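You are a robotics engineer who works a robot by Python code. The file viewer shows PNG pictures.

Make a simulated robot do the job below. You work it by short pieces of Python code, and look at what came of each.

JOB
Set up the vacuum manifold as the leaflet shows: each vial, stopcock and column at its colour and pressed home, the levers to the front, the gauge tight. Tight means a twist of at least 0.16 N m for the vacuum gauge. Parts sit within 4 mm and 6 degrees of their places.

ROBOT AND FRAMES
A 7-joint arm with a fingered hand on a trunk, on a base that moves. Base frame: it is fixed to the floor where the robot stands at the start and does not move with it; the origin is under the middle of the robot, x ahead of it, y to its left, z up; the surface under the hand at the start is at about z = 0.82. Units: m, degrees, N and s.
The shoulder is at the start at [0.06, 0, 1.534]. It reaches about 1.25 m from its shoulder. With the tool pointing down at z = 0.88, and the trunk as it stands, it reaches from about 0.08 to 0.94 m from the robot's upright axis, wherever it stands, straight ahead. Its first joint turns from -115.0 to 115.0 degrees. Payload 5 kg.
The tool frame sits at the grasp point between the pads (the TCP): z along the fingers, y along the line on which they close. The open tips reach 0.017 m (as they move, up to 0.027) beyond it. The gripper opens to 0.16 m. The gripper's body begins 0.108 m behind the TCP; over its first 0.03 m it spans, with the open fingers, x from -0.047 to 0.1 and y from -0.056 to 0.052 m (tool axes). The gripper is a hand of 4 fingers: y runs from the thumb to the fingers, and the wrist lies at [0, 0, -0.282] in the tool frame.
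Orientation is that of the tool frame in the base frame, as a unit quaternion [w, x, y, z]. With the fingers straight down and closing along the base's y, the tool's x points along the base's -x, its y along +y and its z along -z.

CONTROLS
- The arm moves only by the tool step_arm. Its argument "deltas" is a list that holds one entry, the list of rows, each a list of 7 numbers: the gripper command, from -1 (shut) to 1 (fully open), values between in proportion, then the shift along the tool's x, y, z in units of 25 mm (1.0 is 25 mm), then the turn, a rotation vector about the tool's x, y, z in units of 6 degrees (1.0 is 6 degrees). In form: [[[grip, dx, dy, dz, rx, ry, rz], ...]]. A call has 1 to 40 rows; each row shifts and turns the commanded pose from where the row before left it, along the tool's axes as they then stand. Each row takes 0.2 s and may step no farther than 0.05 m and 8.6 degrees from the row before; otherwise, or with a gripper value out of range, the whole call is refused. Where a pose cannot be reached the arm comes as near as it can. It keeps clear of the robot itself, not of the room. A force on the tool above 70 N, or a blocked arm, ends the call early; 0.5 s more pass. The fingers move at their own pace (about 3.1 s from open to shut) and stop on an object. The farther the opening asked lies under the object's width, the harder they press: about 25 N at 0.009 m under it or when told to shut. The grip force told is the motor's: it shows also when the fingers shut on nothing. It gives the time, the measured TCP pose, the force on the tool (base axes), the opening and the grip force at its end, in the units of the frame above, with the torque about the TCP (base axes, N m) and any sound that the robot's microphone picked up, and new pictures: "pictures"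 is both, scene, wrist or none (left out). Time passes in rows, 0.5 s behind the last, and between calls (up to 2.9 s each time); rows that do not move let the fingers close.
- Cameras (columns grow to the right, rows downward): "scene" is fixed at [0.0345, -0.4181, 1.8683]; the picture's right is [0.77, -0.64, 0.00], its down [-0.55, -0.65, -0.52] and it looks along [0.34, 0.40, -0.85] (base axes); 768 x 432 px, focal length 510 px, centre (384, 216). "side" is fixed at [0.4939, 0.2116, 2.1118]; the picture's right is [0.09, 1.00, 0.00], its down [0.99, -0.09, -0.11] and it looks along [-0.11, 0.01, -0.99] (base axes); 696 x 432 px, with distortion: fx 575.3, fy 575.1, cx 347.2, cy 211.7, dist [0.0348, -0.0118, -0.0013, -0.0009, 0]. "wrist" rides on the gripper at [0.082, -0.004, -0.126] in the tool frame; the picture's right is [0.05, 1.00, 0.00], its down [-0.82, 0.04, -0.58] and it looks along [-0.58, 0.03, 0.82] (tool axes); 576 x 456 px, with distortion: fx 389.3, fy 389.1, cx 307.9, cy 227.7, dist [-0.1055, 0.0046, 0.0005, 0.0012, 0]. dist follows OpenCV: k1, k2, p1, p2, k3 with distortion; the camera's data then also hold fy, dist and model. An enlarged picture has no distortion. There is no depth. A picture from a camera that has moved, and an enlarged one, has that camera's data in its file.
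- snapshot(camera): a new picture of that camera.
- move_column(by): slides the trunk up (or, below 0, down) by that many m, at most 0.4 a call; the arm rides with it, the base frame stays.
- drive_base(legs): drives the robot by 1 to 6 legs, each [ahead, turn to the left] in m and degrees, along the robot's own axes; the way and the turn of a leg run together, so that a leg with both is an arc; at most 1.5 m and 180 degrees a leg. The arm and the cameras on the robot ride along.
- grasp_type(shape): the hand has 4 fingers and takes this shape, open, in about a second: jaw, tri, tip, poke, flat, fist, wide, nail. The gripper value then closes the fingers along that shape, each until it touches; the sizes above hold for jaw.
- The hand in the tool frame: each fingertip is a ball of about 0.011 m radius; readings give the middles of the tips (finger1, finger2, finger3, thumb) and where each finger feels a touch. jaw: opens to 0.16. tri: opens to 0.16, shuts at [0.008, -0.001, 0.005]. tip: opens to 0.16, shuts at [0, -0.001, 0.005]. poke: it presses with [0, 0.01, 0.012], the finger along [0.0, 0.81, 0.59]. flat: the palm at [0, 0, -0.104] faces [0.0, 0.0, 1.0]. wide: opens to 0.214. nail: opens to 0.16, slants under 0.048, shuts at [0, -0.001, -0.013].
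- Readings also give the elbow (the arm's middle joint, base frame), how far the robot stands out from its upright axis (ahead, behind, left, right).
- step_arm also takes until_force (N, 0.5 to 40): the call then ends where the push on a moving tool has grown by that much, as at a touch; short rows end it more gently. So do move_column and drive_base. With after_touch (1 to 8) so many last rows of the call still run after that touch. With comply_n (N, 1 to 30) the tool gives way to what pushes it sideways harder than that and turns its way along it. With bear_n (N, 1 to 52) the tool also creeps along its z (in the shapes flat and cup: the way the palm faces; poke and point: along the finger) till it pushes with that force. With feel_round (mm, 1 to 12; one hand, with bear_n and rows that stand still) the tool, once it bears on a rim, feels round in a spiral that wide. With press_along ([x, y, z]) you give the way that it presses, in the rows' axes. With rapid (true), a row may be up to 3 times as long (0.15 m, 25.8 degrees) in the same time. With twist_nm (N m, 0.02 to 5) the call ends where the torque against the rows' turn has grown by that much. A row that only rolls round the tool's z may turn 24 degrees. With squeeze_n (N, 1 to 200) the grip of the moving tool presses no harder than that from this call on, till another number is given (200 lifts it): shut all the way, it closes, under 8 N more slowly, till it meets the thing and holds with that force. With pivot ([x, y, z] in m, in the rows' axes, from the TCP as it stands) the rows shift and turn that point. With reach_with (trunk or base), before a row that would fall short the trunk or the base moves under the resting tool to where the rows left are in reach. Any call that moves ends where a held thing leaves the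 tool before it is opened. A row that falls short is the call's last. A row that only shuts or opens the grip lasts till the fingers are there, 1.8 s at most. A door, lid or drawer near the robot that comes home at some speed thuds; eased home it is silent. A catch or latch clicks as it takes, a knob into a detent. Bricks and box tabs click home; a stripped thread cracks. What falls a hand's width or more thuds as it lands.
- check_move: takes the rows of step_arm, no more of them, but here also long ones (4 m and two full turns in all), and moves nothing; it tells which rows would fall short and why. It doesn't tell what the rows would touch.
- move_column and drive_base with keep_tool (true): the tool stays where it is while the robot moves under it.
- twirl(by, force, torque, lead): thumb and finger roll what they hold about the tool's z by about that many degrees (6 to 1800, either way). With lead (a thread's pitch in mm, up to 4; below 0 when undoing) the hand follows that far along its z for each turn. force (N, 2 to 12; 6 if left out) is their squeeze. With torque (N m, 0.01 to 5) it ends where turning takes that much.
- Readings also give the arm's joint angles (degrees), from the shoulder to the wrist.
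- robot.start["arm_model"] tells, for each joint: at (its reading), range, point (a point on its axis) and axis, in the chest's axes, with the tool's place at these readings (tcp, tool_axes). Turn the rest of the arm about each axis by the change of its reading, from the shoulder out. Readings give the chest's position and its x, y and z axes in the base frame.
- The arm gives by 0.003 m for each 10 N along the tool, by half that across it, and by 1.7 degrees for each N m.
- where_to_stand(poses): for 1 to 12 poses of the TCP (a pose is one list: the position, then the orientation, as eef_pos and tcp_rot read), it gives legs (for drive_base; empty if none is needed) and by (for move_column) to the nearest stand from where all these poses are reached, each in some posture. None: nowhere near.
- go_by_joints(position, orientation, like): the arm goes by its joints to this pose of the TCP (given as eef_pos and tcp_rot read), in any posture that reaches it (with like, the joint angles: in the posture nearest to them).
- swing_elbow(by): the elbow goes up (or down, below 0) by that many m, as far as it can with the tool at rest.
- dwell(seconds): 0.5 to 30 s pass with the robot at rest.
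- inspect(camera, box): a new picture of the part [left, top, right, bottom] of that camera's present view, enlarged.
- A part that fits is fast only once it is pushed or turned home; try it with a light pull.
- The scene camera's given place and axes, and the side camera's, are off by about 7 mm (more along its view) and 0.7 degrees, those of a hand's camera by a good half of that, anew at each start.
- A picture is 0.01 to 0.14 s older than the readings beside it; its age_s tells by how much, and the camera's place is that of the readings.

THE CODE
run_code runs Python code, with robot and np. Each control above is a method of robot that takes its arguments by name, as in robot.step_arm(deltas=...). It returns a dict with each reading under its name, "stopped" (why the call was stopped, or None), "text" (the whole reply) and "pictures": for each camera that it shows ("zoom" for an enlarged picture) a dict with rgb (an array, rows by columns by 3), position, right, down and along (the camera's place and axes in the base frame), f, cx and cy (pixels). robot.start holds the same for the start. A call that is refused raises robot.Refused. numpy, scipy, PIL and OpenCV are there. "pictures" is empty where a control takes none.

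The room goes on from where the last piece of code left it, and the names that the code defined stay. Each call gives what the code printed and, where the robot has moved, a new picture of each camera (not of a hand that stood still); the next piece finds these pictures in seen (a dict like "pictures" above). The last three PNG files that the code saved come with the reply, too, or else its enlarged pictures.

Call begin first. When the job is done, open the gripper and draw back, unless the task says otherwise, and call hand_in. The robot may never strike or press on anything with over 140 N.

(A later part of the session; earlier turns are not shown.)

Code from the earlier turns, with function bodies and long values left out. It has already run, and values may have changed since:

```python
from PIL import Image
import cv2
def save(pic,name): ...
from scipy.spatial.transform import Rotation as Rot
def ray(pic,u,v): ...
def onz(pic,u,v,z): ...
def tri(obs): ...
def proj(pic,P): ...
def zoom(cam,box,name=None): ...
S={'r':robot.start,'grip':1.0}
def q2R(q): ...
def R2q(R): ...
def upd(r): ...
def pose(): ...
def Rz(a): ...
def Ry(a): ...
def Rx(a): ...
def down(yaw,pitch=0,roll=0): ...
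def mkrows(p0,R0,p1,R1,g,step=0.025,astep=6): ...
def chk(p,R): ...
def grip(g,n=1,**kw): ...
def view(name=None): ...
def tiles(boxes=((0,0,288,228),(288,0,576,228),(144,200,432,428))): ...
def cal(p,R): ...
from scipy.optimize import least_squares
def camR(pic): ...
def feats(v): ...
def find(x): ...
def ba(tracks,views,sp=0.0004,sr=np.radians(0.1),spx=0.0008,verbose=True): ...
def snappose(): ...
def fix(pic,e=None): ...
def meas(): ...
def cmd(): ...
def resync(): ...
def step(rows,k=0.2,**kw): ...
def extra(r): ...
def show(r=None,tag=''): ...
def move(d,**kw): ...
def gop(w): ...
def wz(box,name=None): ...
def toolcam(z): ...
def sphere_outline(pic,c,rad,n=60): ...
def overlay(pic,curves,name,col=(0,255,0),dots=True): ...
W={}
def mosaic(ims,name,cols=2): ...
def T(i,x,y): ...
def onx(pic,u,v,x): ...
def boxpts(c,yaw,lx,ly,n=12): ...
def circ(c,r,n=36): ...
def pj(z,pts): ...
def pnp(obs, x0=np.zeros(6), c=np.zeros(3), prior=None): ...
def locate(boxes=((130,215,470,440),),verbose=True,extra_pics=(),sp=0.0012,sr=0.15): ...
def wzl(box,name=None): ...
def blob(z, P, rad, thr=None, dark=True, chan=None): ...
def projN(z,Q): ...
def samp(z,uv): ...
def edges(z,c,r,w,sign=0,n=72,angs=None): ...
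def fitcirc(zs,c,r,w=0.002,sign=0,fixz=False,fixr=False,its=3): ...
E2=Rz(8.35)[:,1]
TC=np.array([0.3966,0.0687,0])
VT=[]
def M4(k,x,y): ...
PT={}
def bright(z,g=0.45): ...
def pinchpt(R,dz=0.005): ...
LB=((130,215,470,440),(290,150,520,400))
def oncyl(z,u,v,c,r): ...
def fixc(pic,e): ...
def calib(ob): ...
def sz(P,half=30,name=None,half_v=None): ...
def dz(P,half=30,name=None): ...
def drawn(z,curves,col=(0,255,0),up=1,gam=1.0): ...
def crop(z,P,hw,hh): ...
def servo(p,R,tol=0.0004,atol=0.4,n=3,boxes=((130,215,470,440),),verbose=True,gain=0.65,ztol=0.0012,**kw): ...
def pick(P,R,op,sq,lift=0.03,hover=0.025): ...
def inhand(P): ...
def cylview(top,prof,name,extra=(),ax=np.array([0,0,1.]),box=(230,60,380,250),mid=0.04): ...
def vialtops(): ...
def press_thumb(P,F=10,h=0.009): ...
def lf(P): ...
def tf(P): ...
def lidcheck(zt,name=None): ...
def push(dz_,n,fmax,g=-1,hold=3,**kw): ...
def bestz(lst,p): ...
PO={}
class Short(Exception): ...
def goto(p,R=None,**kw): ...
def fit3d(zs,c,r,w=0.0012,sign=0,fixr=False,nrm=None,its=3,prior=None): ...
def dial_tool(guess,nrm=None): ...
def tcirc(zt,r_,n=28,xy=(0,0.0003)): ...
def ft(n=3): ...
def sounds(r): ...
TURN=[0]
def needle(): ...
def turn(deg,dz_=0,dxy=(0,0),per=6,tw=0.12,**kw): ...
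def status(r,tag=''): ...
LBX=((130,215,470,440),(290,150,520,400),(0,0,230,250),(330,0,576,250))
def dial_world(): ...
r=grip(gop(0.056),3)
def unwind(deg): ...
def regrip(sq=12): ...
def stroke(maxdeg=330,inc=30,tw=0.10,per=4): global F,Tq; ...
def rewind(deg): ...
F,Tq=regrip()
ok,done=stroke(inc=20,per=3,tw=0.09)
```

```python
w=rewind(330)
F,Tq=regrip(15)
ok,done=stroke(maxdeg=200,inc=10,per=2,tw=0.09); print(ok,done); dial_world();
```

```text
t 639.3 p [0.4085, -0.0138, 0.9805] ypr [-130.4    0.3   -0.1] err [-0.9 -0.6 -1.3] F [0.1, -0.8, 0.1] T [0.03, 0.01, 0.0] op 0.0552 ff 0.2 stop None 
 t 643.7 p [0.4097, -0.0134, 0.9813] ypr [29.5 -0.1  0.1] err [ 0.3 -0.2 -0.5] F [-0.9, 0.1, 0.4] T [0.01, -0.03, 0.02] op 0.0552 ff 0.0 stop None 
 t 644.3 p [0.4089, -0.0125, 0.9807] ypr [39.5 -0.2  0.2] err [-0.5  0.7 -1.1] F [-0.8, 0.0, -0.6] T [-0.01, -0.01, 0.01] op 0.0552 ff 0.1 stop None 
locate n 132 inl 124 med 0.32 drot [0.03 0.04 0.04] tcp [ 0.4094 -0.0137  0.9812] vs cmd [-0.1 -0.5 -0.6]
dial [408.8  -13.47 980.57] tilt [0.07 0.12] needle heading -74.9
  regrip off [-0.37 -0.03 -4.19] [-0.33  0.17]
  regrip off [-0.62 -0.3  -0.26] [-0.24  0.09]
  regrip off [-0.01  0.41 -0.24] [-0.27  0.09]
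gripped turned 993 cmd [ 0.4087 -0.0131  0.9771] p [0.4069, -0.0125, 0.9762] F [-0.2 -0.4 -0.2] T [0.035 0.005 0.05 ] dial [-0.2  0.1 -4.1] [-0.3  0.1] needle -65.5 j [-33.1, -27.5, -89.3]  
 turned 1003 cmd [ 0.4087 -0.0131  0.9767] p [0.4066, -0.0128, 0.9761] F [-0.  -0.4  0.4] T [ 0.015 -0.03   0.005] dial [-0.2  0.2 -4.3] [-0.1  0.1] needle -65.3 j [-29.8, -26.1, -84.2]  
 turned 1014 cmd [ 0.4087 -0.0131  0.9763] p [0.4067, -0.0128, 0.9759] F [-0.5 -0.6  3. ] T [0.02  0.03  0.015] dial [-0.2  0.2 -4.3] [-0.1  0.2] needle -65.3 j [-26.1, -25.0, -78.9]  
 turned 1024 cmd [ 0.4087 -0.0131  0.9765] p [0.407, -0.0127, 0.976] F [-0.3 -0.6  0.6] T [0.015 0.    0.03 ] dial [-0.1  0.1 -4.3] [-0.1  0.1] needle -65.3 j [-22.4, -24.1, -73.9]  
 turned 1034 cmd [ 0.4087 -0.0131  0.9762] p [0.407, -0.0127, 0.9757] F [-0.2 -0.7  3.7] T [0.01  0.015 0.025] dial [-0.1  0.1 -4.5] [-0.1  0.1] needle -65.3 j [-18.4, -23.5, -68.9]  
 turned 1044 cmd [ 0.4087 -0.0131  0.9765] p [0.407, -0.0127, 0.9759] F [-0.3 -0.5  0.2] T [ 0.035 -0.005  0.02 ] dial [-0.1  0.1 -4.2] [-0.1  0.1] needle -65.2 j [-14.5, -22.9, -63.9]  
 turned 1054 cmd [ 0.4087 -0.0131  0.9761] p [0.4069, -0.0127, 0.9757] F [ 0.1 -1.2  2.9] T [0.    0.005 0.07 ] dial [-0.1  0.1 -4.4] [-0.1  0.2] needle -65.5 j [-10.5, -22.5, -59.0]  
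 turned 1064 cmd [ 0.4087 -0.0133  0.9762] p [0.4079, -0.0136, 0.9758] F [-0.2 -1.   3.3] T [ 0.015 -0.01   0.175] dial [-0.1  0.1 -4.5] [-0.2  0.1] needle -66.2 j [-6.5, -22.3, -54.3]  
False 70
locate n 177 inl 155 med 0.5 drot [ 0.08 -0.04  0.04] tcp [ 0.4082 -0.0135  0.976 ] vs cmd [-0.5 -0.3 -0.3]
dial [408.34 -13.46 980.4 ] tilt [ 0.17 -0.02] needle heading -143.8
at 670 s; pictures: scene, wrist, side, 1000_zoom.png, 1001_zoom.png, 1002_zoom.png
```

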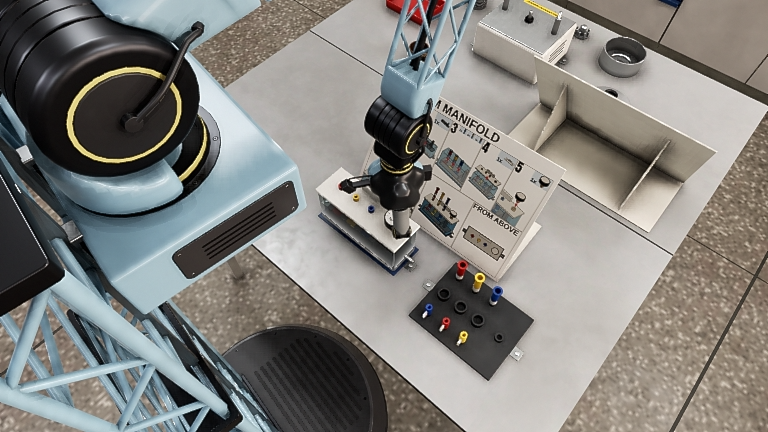

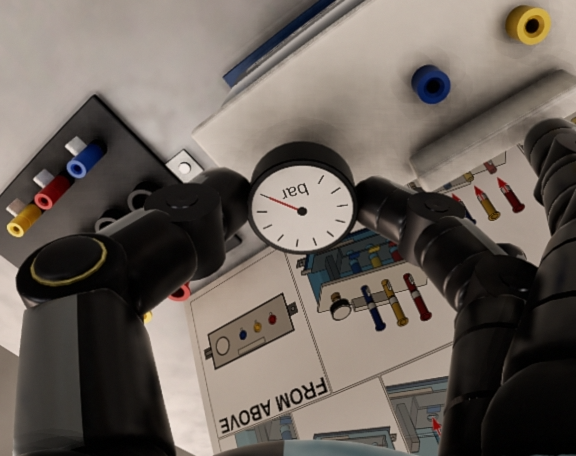

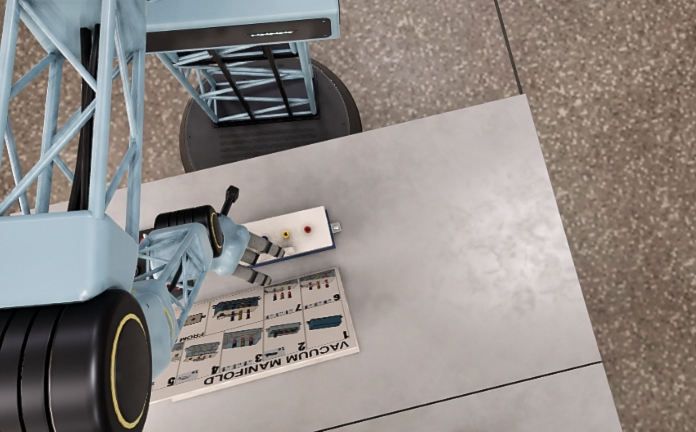

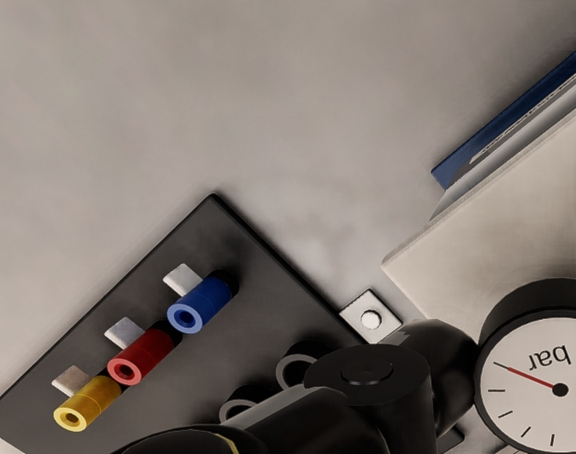

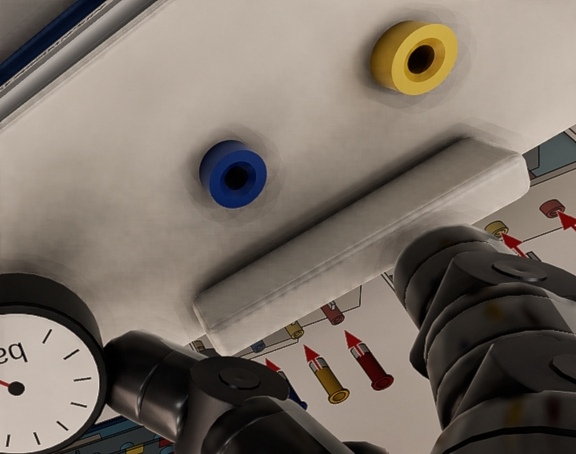

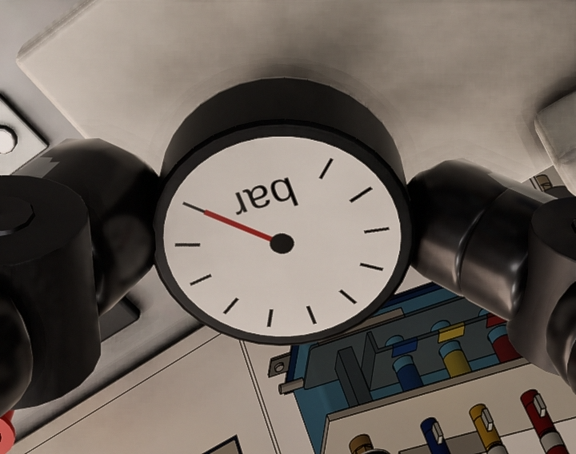

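```python
def tq(n=10):
    T_=[];F_=[]
    for i in range(n):
        r=step([[S['grip'],0,0,0,0,0,0]],k=0); T_.append(r['wrist_torque']); F_.append(r['force'])
    T_=np.array(T_); print('T',np.round(T_.mean(0),3),'+-',np.round(T_.std(0)[2]/np.sqrt(n),3),'F',np.round(np.mean(F_,0),1),T_[:,2]); return T_.mean(0)[2]
t=tq(12)
for i in range(5):
    if t>=0.205: break
    r,a=turn(1.5 if t>0.18 else 2.5,per=0.8,tw=None); print(sounds(r)); t=tq(12)
dial_world();
```

```text
T [0.01  0.003 0.17 ] +- 0.006 F [-0.4 -0.8  3.2] [0.21 0.16 0.16 0.13 0.19 0.18 0.17 0.14 0.19 0.16 0.17 0.18]

T [ 0.006 -0.009  0.195] +- 0.004 F [-0.3 -0.7  0.8] [0.18 0.2  0.2  0.19 0.18 0.2  0.23 0.2  0.19 0.18 0.2  0.19]

T [0.015 0.019 0.211] +- 0.003 F [-0.3  0.1  3.4] [0.2  0.21 0.19 0.23 0.21 0.22 0.2  0.22 0.21 0.2  0.22 0.22]
locate n 181 inl 149 med 0.54 drot [ 0.05  0.03 -0.06] tcp [ 0.4082 -0.0134  0.9759] vs cmd [-0.5 -0.1 -0.3]
dial [408.28 -13.32 980.38] tilt [ 0.1  -0.06] needle heading -147.3
at 683 s; pictures: scene, wrist, side, 1044_zoom.png, 1045_zoom.png, 1046_zoom.png
```

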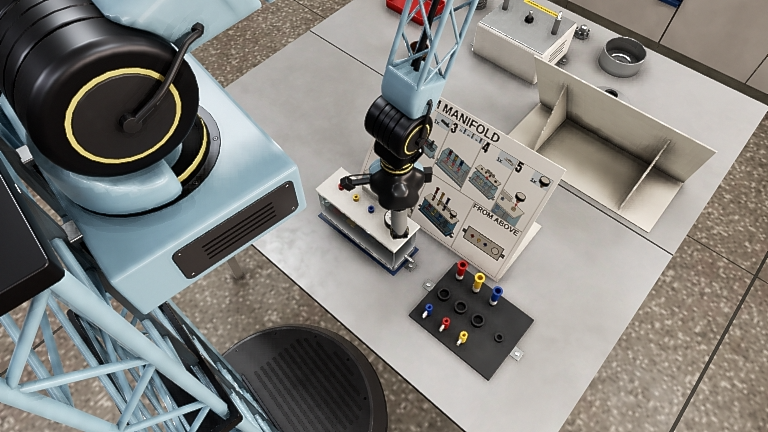

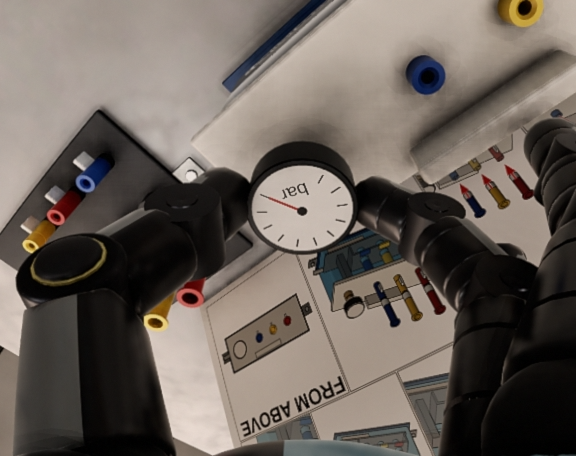

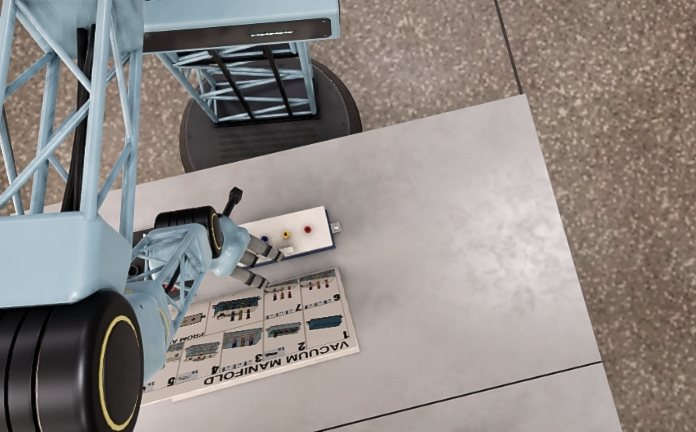

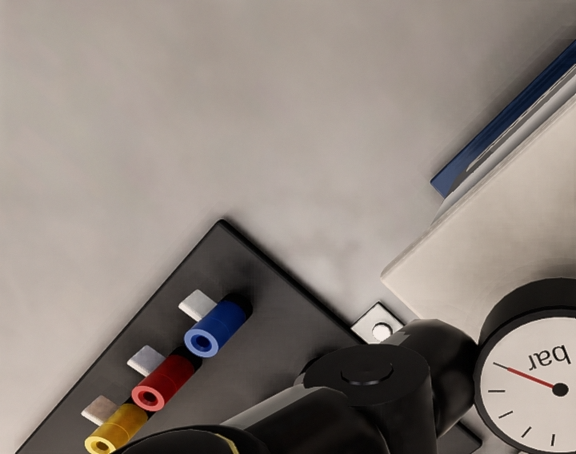

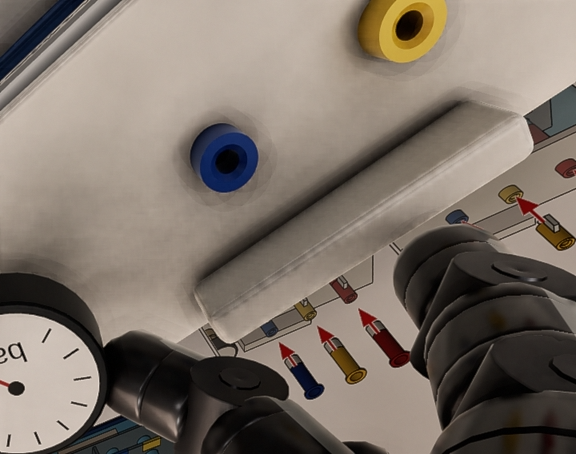

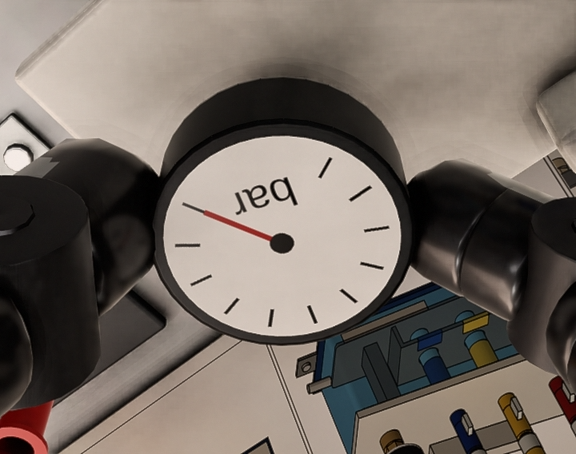

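```python
show(S['r'])
r=grip(gop(0.056),3); show(r); t0_=tq(12)
move([0,0,0.008],quiet=True,settle=2); w=dial_world()
move([0,0,0.04],quiet=True)
def lidports(keys='ryb'):
    LVs=[]
    for p,R in [([0.385,0.09,1.03],down(8.35)),([0.39,0.06,1.03],down(42)),([0.38,0.12,1.03],down(-25))]:
        goto(p,R,g=1.0,settle=3,quiet=True); locate(boxes=LB,verbose=False); LVs.append([wzl([160,40,340,200]),wzl([270,40,450,200])])
    return LVs
LVs=lidports()
for k,b,r0 in (('r',0.075,0.007),('y',0.030,0.007),('b',-0.015,0.007)):
    g=TC+E2*(b-0.0005)+[0,0,0.9458]
    c,r_,m,n=fitcirc([bestz(l,g) for l in LVs],g,r0,w=0.0022,its=4); PO[k]=c; print(k,c,tf(c),round(r_,4),round(m,2),n)
Image.fromarray(drawn(LVs[0][1],[circ(PO[k],0.007) for k in 'ry']+[circ(PO[k],0.004) for k in 'ry']+[circ(PO[k]-[0,0,0.0018],0.0024) for k in 'ry'],up=2)).save('a.png')
```

```text
t 682.8 p [0.4079, -0.0137, 0.9758] ypr [-34.3  -0.1   0.1] err [-0.8 -0.4 -0.4] F [-0.37, 0.0, 3.17] T [0.02, 0.05, 0.22] op 0.0392 ff 15.3 stop None touch: [-, [0.0001, 0.0227, 0.0063], -, [0.0016, -0.0219, 0.004]]
 t 684.6 p [0.4093, -0.014, 0.9745] ypr [-34.6   0.1   0.2] err [ 0.6 -0.7 -1.7] F [-0.04, 0.02, 1.05] T [0.0, 0.01, 0.0] op 0.0563 ff 0.1 stop None 
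T [ 0.004  0.002 -0.002] +- 0.006 F [ 0.1 -0.2 -0. ] [ 0.01  0.   -0.02  0.03 -0.04  0.   -0.01  0.03  0.   -0.03 -0.01  0.02]
locate n 241 inl 206 med 0.47 drot [ 0.03 -0.08 -0.1 ] tcp [ 0.4083 -0.0132  0.9836] vs cmd [-0.4  0.2 -0.5]
dial [408.23 -13.35 980.34] tilt [ 0.14 -0.  ] needle heading -147.3
r [0.3868 0.1423 0.9462] [  1.   74.2 946.2] 0.007 0.03 102
y [0.3931 0.0977 0.9455] [  0.7  29.2 945.5] 0.007 0.08 215
b [0.3991 0.0531 0.9456] [  0.3 -15.8 945.6] 0.007 0.08 166
at 698 s; pictures: scene, wrist, side, a.png
```

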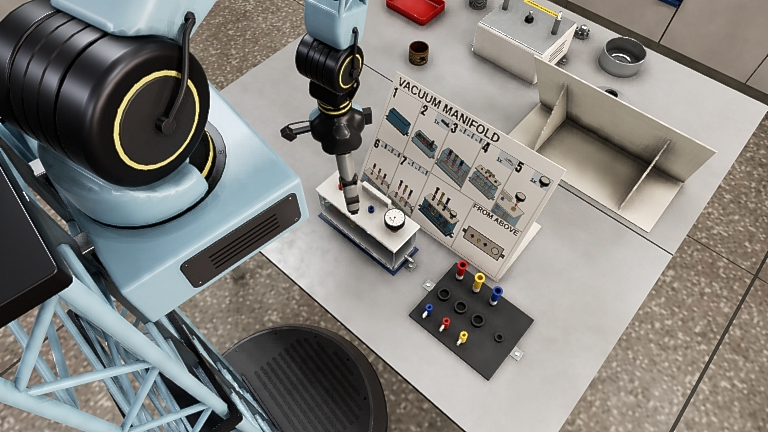

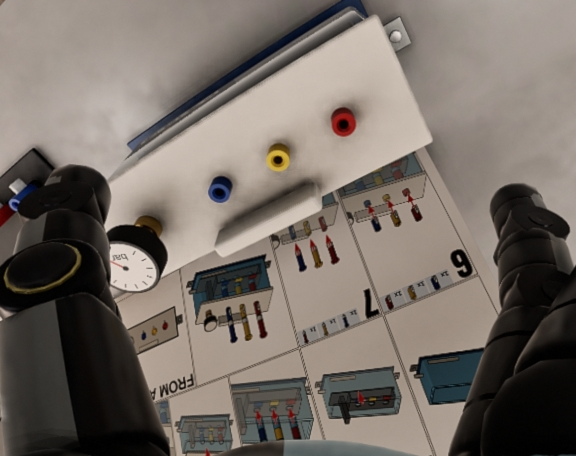

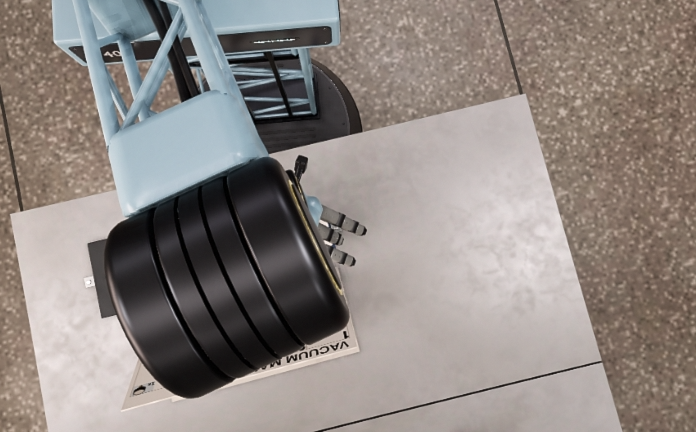

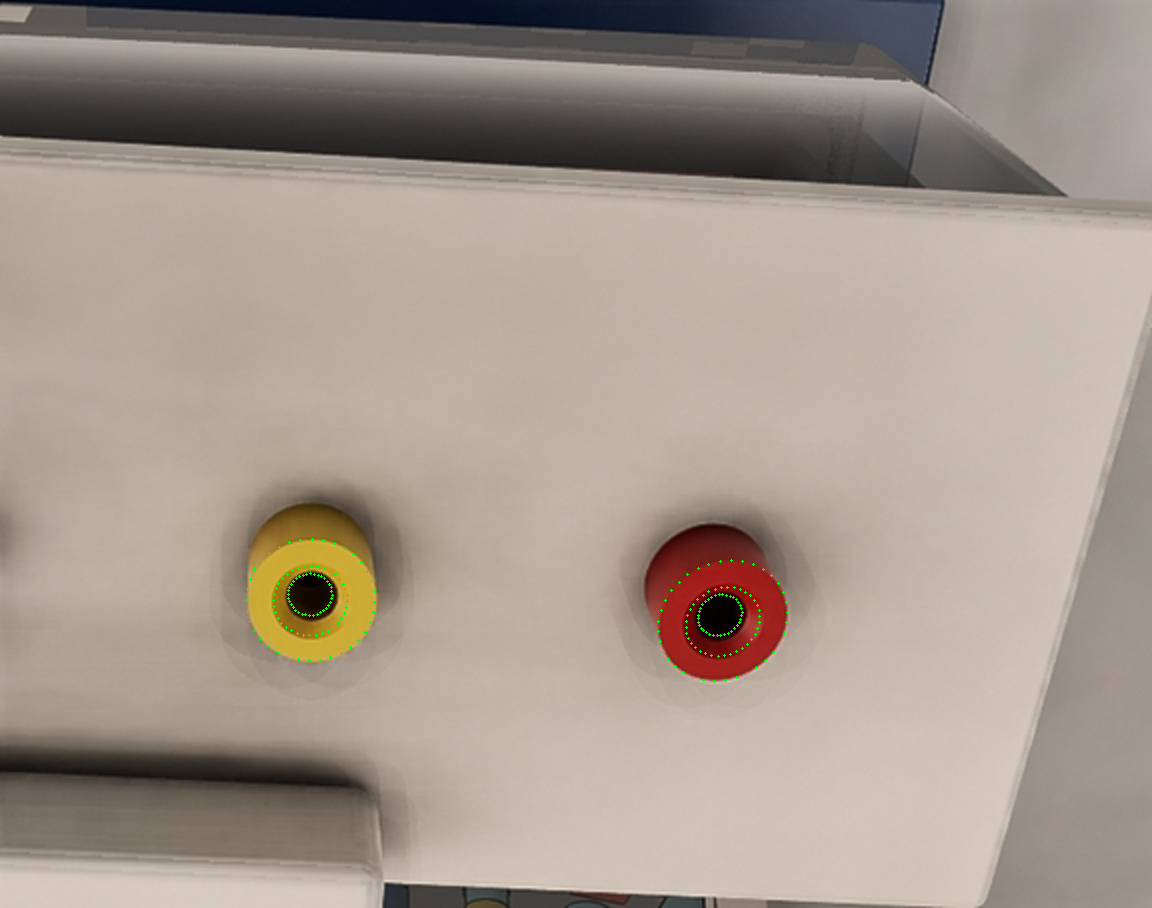

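```python
goto([0.38,-0.05,1.06],down(8.35),quiet=True)
goto([0.39,-0.33,1.0],down(60),quiet=True)
goto([0.385,-0.335,0.93],down(80,-25),step_=0.015,quiet=True)
goto([0.385,-0.33,0.885],down(80,-45),step_=0.01,astep=4,until_force=4,settle=3); print(S['r']['joint angles'])
locate(boxes=LBX)
W['side1']=wzl([250,130,430,280]); W['side2']=wzl([100,130,300,330])
def flip(im): return np.ascontiguousarray(np.asarray(im)[::-1,::-1])
c=PT['sy']
cv_=[circ(c-[0,0,s],0.007,20) for s in (0,0.01,0.02,0.03,0.04)]
c=PT['cb']
cv2_=[circ(c-[0,0,s],0.0065,20) for s in (0,0.02,0.04,0.05,0.06,0.07)]
mosaic([flip(drawn(W['side1'],cv_,gam=0.6,up=1)),flip(drawn(W['side2'],cv2_,gam=0.6,up=1))],'a.png')
```

```text
t 706.5 p [0.3872, -0.3303, 0.8859] ypr [ 80.1 -45.    0.1] err [ 2.2 -0.3  0.9] F [0.0, 0.02, -0.07] T [-0.03, 0.03, 0.0] op 0.1596 ff 0.0 stop None 
[41.3, 89.0, -23.7, 87.9, -115.4, -67.3, -100.3]
locate n 11 inl 4 med 1.19 drot [-0.04  0.03 -0.04] tcp [ 0.3869 -0.3297  0.8856] vs cmd [1.4 0.4 0.4]
at 707 s; pictures: scene, wrist, side, a.png
```

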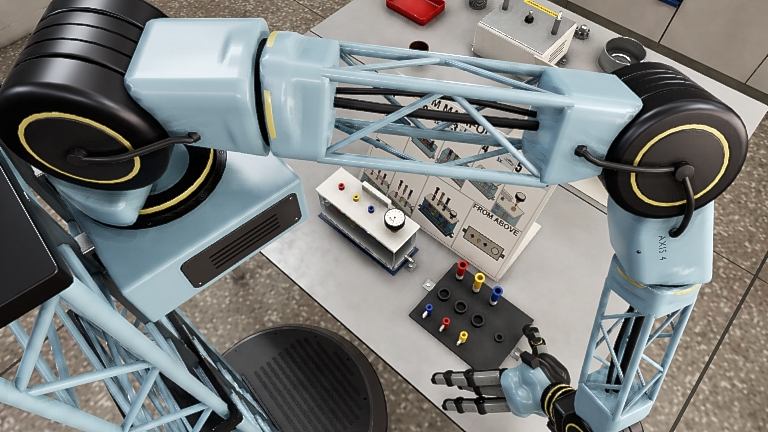

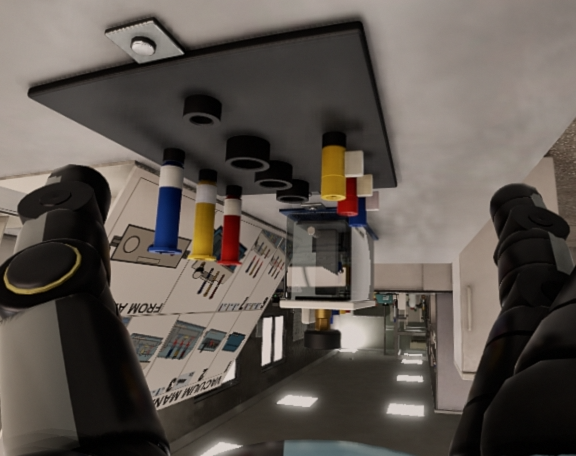

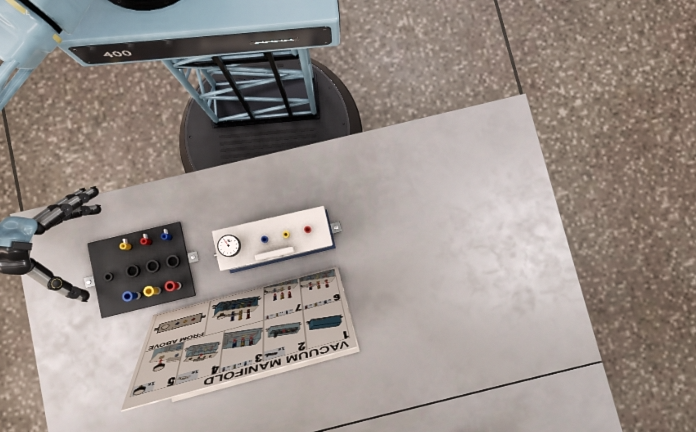

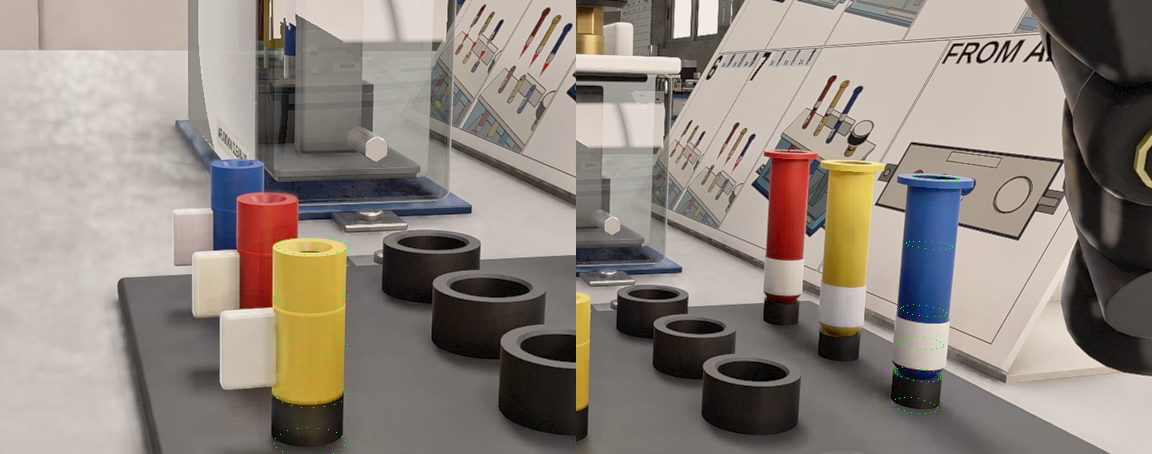

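```python
goto([0.385,-0.335,0.94],down(80,-25),step_=0.015,quiet=True)
goto([0.38,-0.28,0.97],down(50),g=gop(0.026),quiet=True)
Rc=down(43.35,0,-3)
def leverpts(top,head,n=4):
    R=Rz(head); out=[]
    for s in (0.012,0.027):
        for x in np.linspace(0.008,0.018,n):
            for y in (-0.002,0.002): out.append(top+R@np.array([x,y,-s]))
    return out
top0=PT['sb'].copy()
tgt=top0-[0,0,0.007]-pinchpt(Rc)
goto(tgt+[0,0,0.06],Rc,quiet=True)
goto(tgt+[0,0,0.022],Rc,g=gop(0.024),step_=0.01,settle=3)
servo(tgt+[0,0,0.022],Rc,boxes=LB,n=2)
z=wzl([240,110,380,240]); print(fitcirc([z],top0,0.007,w=0.0012,fixz=True),top0)
Image.fromarray(drawn(z,[circ(top0,0.007),circ(top0-[0,0,0.031],0.007),leverpts(top0,188.35)],up=2,gam=0.7)).save('a.png')
```

```text
t 713.0 p [0.3674, -0.1732, 0.8856] ypr [43.2  0.2  2.7] err [0.3 0.5 0.1] F [0.07, 0.02, -0.3] T [0.04, -0.02, -0.01] op 0.024 ff 0.0 stop None 
  servo [-1.34  0.21  0.19] [0.43 0.12 0.16]
  servo [ 0.09  0.2  -0.06] [-0.24  0.06  0.05]
(array([ 0.3672, -0.1734,  0.8656]), np.float64(0.00697558320773346), 0.017765735810968027, 69) [ 0.3669 -0.1735  0.8656]
at 714 s; pictures: scene, wrist, side, a.png
```

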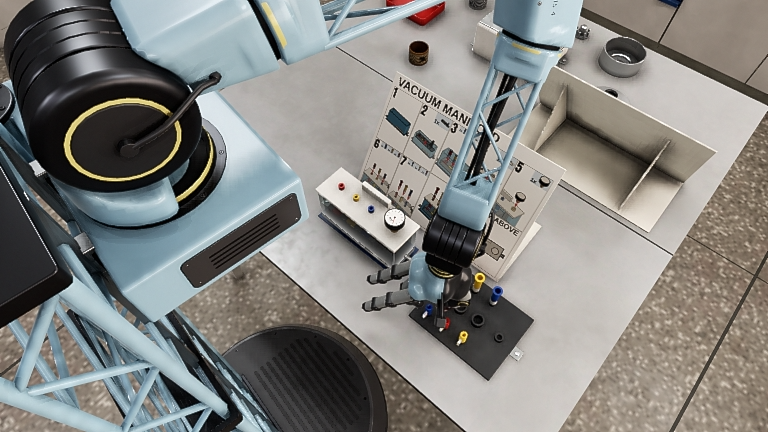

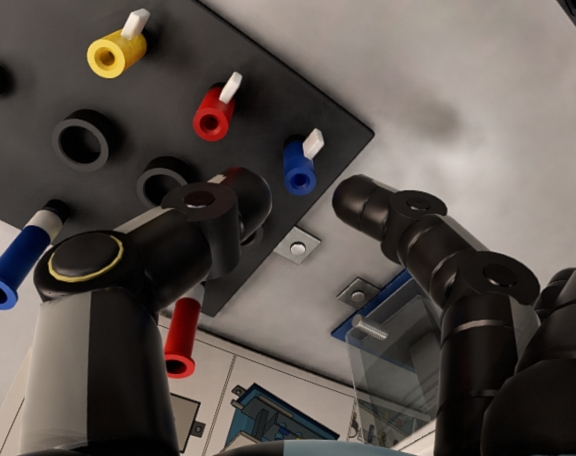

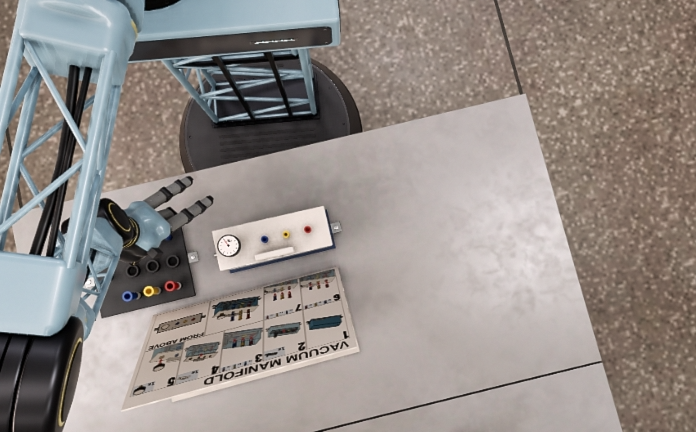

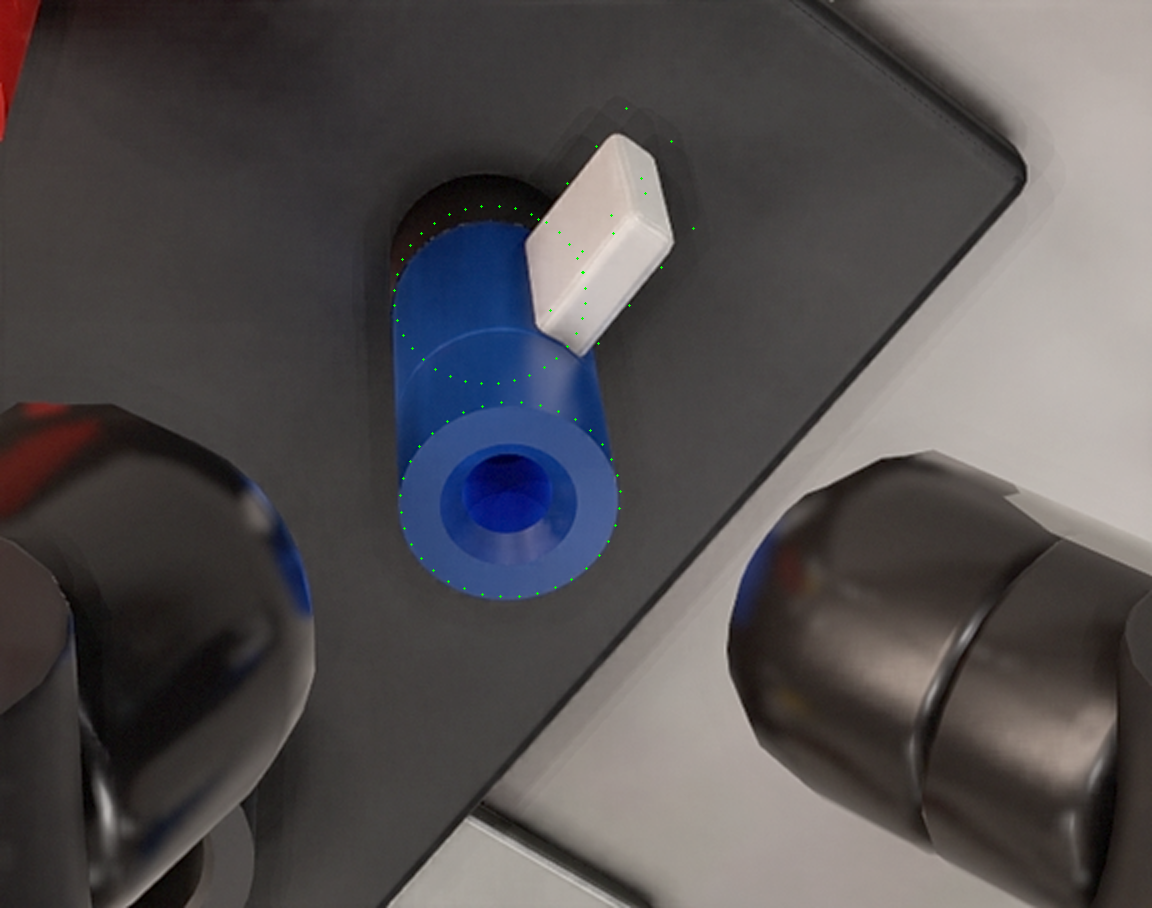

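```python
IB=[245,120,365,240]
def flipz(z):
    q=dict(z); F_=np.diag([1,-1,-1.])
    for k in ('position','right','down','along'): q[k]=F_@z[k]
    return q
FL=np.diag([1,-1,-1.])
def top_tool(guess,r0=0.007,box=IB,w=0.0015):
    # top face of a held or near part in the tool frame
    z=toolcam(wz(box)); W['top']=z
    c,n,r_,m=fit3d([flipz(z)],FL@np.array(guess),r0,w=w,fixr=True,its=4,nrm=FL@S['cR'][2])
    return FL@c,FL@n,m
r=goto(tgt,Rc,g=gop(0.022),step_=0.004,until_force=2.5,settle=3)
servo(tgt,Rc,boxes=LB,n=2)
g0=S['vR'].T@(top0-S['vp']); print(g0); c,n,m=top_tool(g0); print(c,np.degrees(n[:2]),m,np.degrees(S['vR'][2,:2])); z0=W['top']
r=grip(-1,8,squeeze_n=15); show(r); print(r['fingertips'])
c,n,m=top_tool(c); print(c,np.degrees(n[:2]),m); z1=W['top']
r=move([0,0,0.025],step_=0.002,until_force=10,settle=3)
c,n,m=top_tool(c); print(c,np.degrees(n[:2]),m); z2=W['top']
mosaic([z0,z1,z2,sz(top0+[0,0,0.01],25)['rgb'][:,96:672]],'a.png')
```

```text
t 715.8 p [0.3674, -0.1737, 0.8626] ypr [43.7  0.3  3.2] err [ 0.3 -0.  -0.9] F [-0.22, 0.54, -0.14] T [0.02, 0.02, -0.01] op 0.0224 ff 0.0 stop None 
no fix
[-0.0001 -0.0008  0.02  ]
[ 0.0028 -0.0007  0.0157] [-9.8761 -1.3307] 0.2332370308338592 [-0.2105  3.1342]
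 t 718.0 p [0.3673, -0.1738, 0.8627] ypr [43.7  0.3  3.3] err [ 0.1 -0.1 -0.7] F [-0.01, -0.01, 0.21] T [0.0, 0.01, 0.0] op 0.0091 ff 15.0 stop None touch: [-, [0.0011, 0.0057, 0.0048], -, [-0.0006, -0.0074, 0.004]]
[[0.0303, 0.1078, -0.0012], [-0.0007, 0.014, 0.0055], [-0.0304, 0.0969, 0.0038], [-0.0004, -0.0175, 0.004]]
[ 0.0102 -0.0008  0.0038] [  1.2991 -11.8096] 0.09066034121363482
 t 721.4 p [0.3668, -0.1726, 0.8872] ypr [43.7  0.3  3.3] err [-0.4  1.1 -1.2] F [-0.09, 0.19, 0.39] T [0.0, 0.01, -0.01] op 0.0091 ff 15.1 stop None touch: [-, [0.0017, 0.0054, 0.0057], -, [-0.0006, -0.0064, 0.0044]]
[ 0.0095 -0.0009  0.0049] [  4.4312 -12.9776] 0.05564028639984918
at 721 s; pictures: scene, wrist, side, a.png
```

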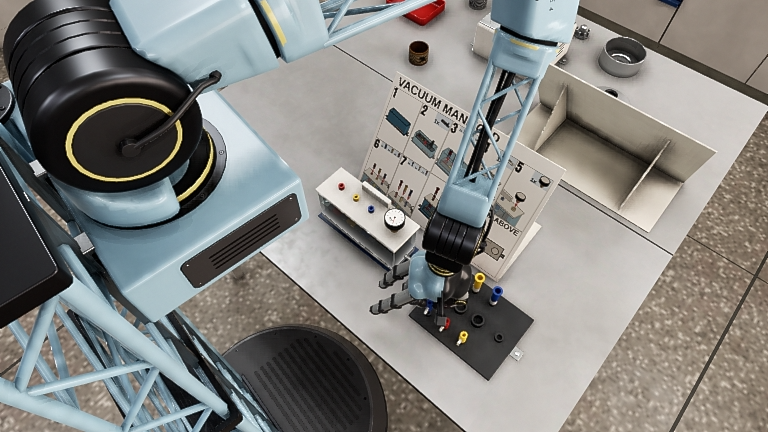

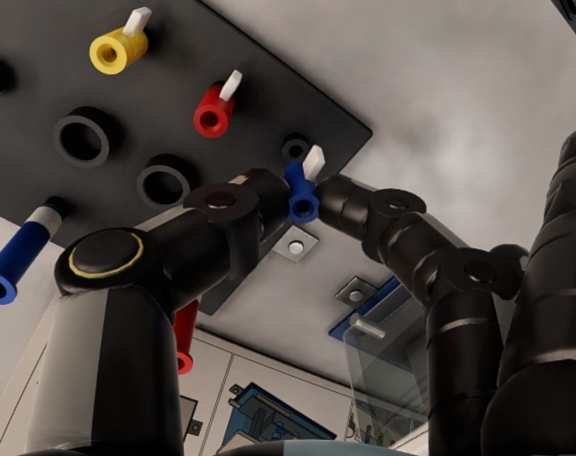

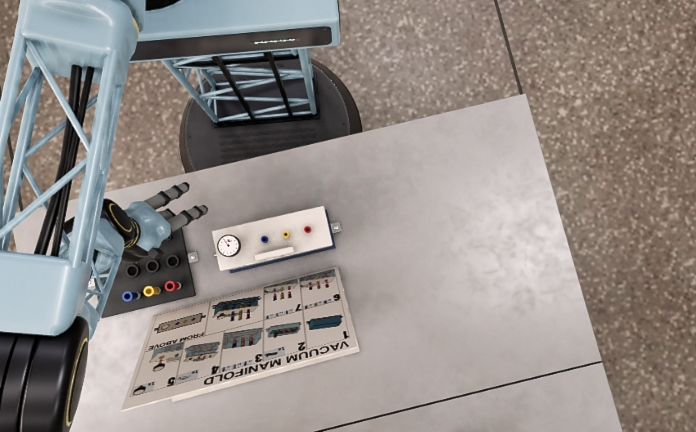

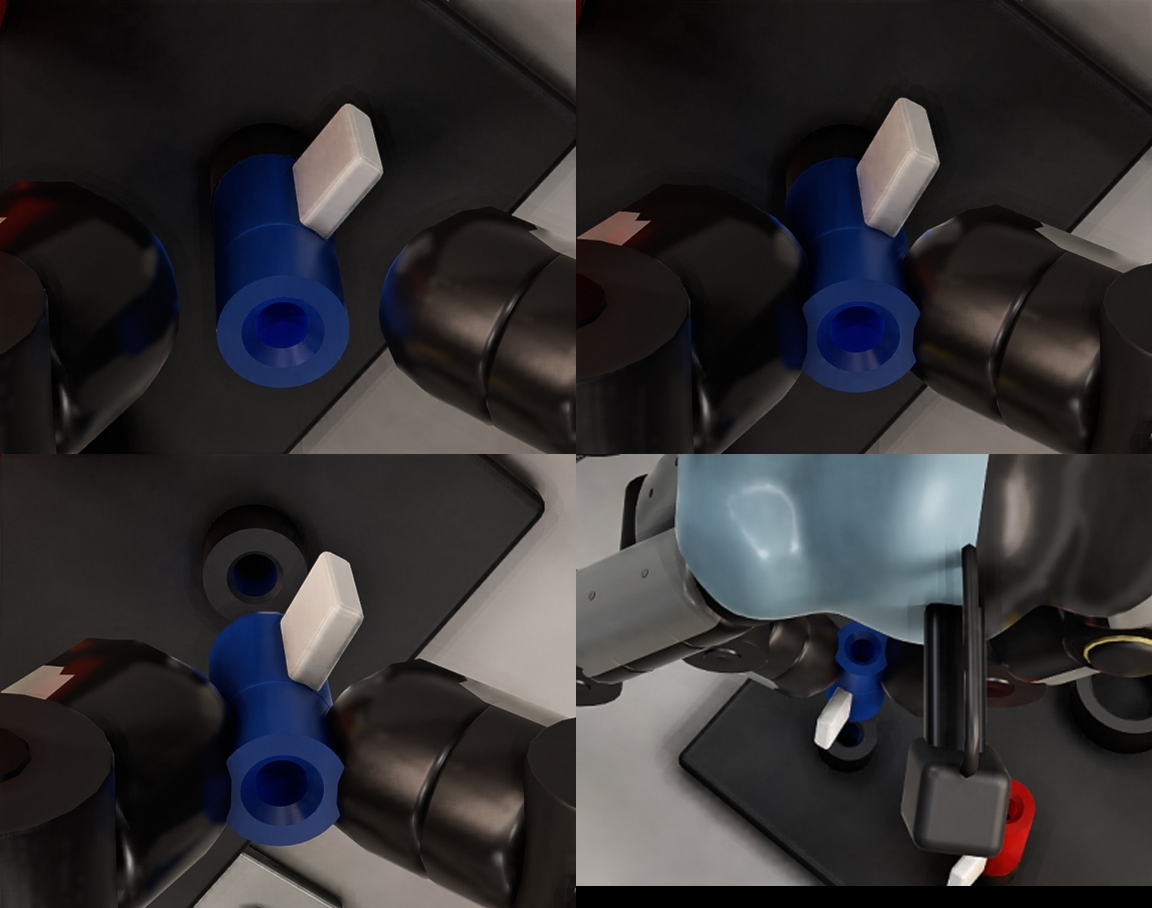

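```python
from scipy.spatial import ConvexHull
def ring(r,s,n=48):
    t=np.linspace(0,2*np.pi,n,endpoint=False); return np.c_[r*np.cos(t),r*np.sin(t),-s+0*t],np.c_[-np.sin(t),np.cos(t),0*t],np.c_[np.cos(t),np.sin(t),0*t]
def lever_corners(D): return np.array([[x,y,-s] for x in (0.0065,D['L']) for y in (-D['t']/2,D['t']/2) for s in (D['s1'],D['s2'])])
def model_pts(z,c,R,D,sel=None):
    # returns points and tangents in the part frame (z up); sel fixes the choice of points
    cam=R.T@(z['position']-c); P=[];Tn=[]; new=sel is None; sel=sel or {}
    hull=None
    if 'L' in D:
        Cn=lever_corners(D); uv=projN(z,Cn@R.T+c); hull=ConvexHull(uv)
    def hidden(X):
        if hull is None or cam[0]<-0.02: return np.zeros(len(X),bool)
        u=projN(z,X@R.T+c); return ((u@hull.equations[:,:2].T+hull.equations[:,2]).max(1)<4)&(X[:,2]<-0.005)
    for i,(r,s,full) in enumerate(D['rings']):
        X,T_,N_=ring(r,s)
        if new:
            v=cam-X; v/=np.linalg.norm(v,axis=1,keepdims=True); h=v[:,:2]/np.linalg.norm(v[:,:2],axis=1,keepdims=True)
            sel[i]=(np.ones(len(X),bool) if full else ((N_[:,:2]*h).sum(1)>0.2))&~hidden(X)
        P.append(X[sel[i]]);Tn.append(T_[sel[i]])
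    if hull is not None:
        if new:
            ed=[]; vs=hull.vertices
            for a,b in zip(vs,np.roll(vs,-1)):
                if max(Cn[a,0],Cn[b,0])<0.007: continue
                for t in np.linspace(0.2,0.8,7):
                    if (Cn[a]*(1-t)+Cn[b]*t)[0]>0.0085: ed.append((a,b,t))
            sel['l']=ed
        P.append(np.array([Cn[a]*(1-t)+Cn[b]*t for a,b,t in sel['l']])); Tn.append(np.array([(Cn[b]-Cn[a])/np.linalg.norm(Cn[b]-Cn[a]) for a,b,t in sel['l']]))
    return np.concatenate(P),np.concatenate(Tn),sel
def find_edges(z,Xw,Tw,w):
    u=projN(z,Xw); t=projN(z,Xw+Tw*1e-4)-u; t/=np.linalg.norm(t,axis=1,keepdims=True); n=np.c_[-t[:,1],t[:,0]]
    sc=z['f']/np.linalg.norm(Xw-z['position'],axis=1).mean(); k=np.linspace(-w*sc,w*sc,31)
    I=sum(samp(z,u[:,None]+k[None,:,None]*n[:,None]+o*t[:,None]) for o in (-1.5,0,1.5))/3
    I=np.sqrt(np.maximum(np.nan_to_num(I),0)+4)
    g=np.linalg.norm(np.diff(I,axis=1),axis=2).astype(np.float32); g=cv2.GaussianBlur(g,(5,1),1.0); j=g.argmax(1); ok=(j>0)&(j<29)
    off=(k[j]+k[np.minimum(j+1,30)])/2
    return u+off[:,None]*n,n,ok,sc
def fitpart(zs,c,R,D,ws=(0.0016,0.001,0.0007,0.0005,0.0004),free=(),fixtilt=False,prior=None):
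    c=np.array(c,float); D=dict(D); c00=c.copy(); R00=R.copy()
    for w in ws:
        obs=[]
        for z in zs:
            X,T_,sel=model_pts(z,c,R,D); p,n,ok,sc=find_edges(z,X@R.T+c,T_@R.T,w); obs.append((z,sel,p,n,ok,sc))
        def un(x):
            D2=dict(D); D2['rings']=[list(a) for a in D['rings']]
            for k,v in zip(free,x[6:]):
                if isinstance(k,tuple): D2['rings'][k[0]][k[1]]+=v
                else: D2[k]=D[k]+v
            return c+x[:3],R@Rot.from_rotvec(x[3:6]).as_matrix(),D2
        def res(x):
            c2,R2,D2=un(x); out=[]
            for z,sel,p,n,ok,sc in obs:
                X,_,_=model_pts(z,c2,R2,D2,sel); r=((projN(z,X@R2.T+c2)-p)*n).sum(1)[ok]/sc/0.00008
                out.append(np.sign(r)*np.sqrt(np.log1p(r*r)))
            out.append(x[3:5]*(1e4 if fixtilt else 1)); out.append(x[5:6]*(1 if 'L' in D else 1e4))
            if prior is not None: out.append(prior(c2,R2))
            return np.concatenate(out)
        s=least_squares(res,np.zeros(6+len(free)),x_scale=[.001]*3+[.03]*3+[.001]*len(free),diff_step=None,max_nfev=40); c,R,D=un(s.x)
    return c,R,D,float(np.median(abs(s.fun)))
def drawpart(z,c,R,D,up=1,gam=0.6):
    X,_,_=model_pts(z,c,R,D); im=drawn(z,[],gam=gam,up=up)
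    for p in projN(z,X@R.T+c): cv2.circle(im,(int(round((p[0]+.5)*up-.5)),int(round((p[1]+.5)*up-.5))),1,(0,255,0),-1)
    return im
DS={'rings':[[0.007,0,True],[0.00435,0,True],[0.007,0.012,False],[0.007,0.029,False]],'L':0.0165,'t':0.0035,'s1':0.012,'s2':0.0265}
for k in ('sb','sr','sy'):
    zs=[bestz(v[:4],PT[k]-[0,0,0.015]) for v in VT[:3]]+([z] if k=='sb' else [])
    c,R,D,m=fitpart(zs,PT[k],Rz(188.35),DS,ws=(0.001,0.0007,0.0005,0.0004),free=('L','t','s1','s2',(1,0),(2,1),(3,1)),fixtilt=True)
    print(k,c,np.round(Rot.from_matrix(R).as_euler('ZYX',degrees=True),2),{a:np.round(np.array(b,float)*1000,2).tolist() for a,b in D.items()},round(m,2))
    if k=='sb': Db=D; mosaic([drawpart(zz,c,R,D) for zz in zs],'a.png')
```

```text
sb [ 0.367  -0.1735  0.8657] [-171.29    0.      0.  ] {'rings': [[7.0, 0.0, 1000.0], [4.29, 0.0, 1000.0], [7.0, 11.94, 0.0], [7.0, 28.97, 0.0]], 'L': 17.12, 't': 4.11, 's1': 12.73, 's2': 26.5} 0.79
sr [ 0.3735 -0.218   0.8656] [-171.3    0.     0. ] {'rings': [[7.0, 0.0, 1000.0], [4.2, 0.0, 1000.0], [7.0, 11.83, 0.0], [7.0, 29.28, 0.0]], 'L': 17.02, 't': 4.47, 's1': 12.88, 's2': 25.91} 0.85
sy [ 0.3801 -0.2624  0.8656] [-171.53   -0.      0.  ] {'rings': [[7.0, 0.0, 1000.0], [4.27, 0.0, 1000.0], [7.0, 11.82, 0.0], [7.0, 29.18, 0.0]], 'L': 16.98, 't': 4.34, 's1': 12.79, 's2': 26.15} 0.85
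at 721 s; pictures: a.png
```

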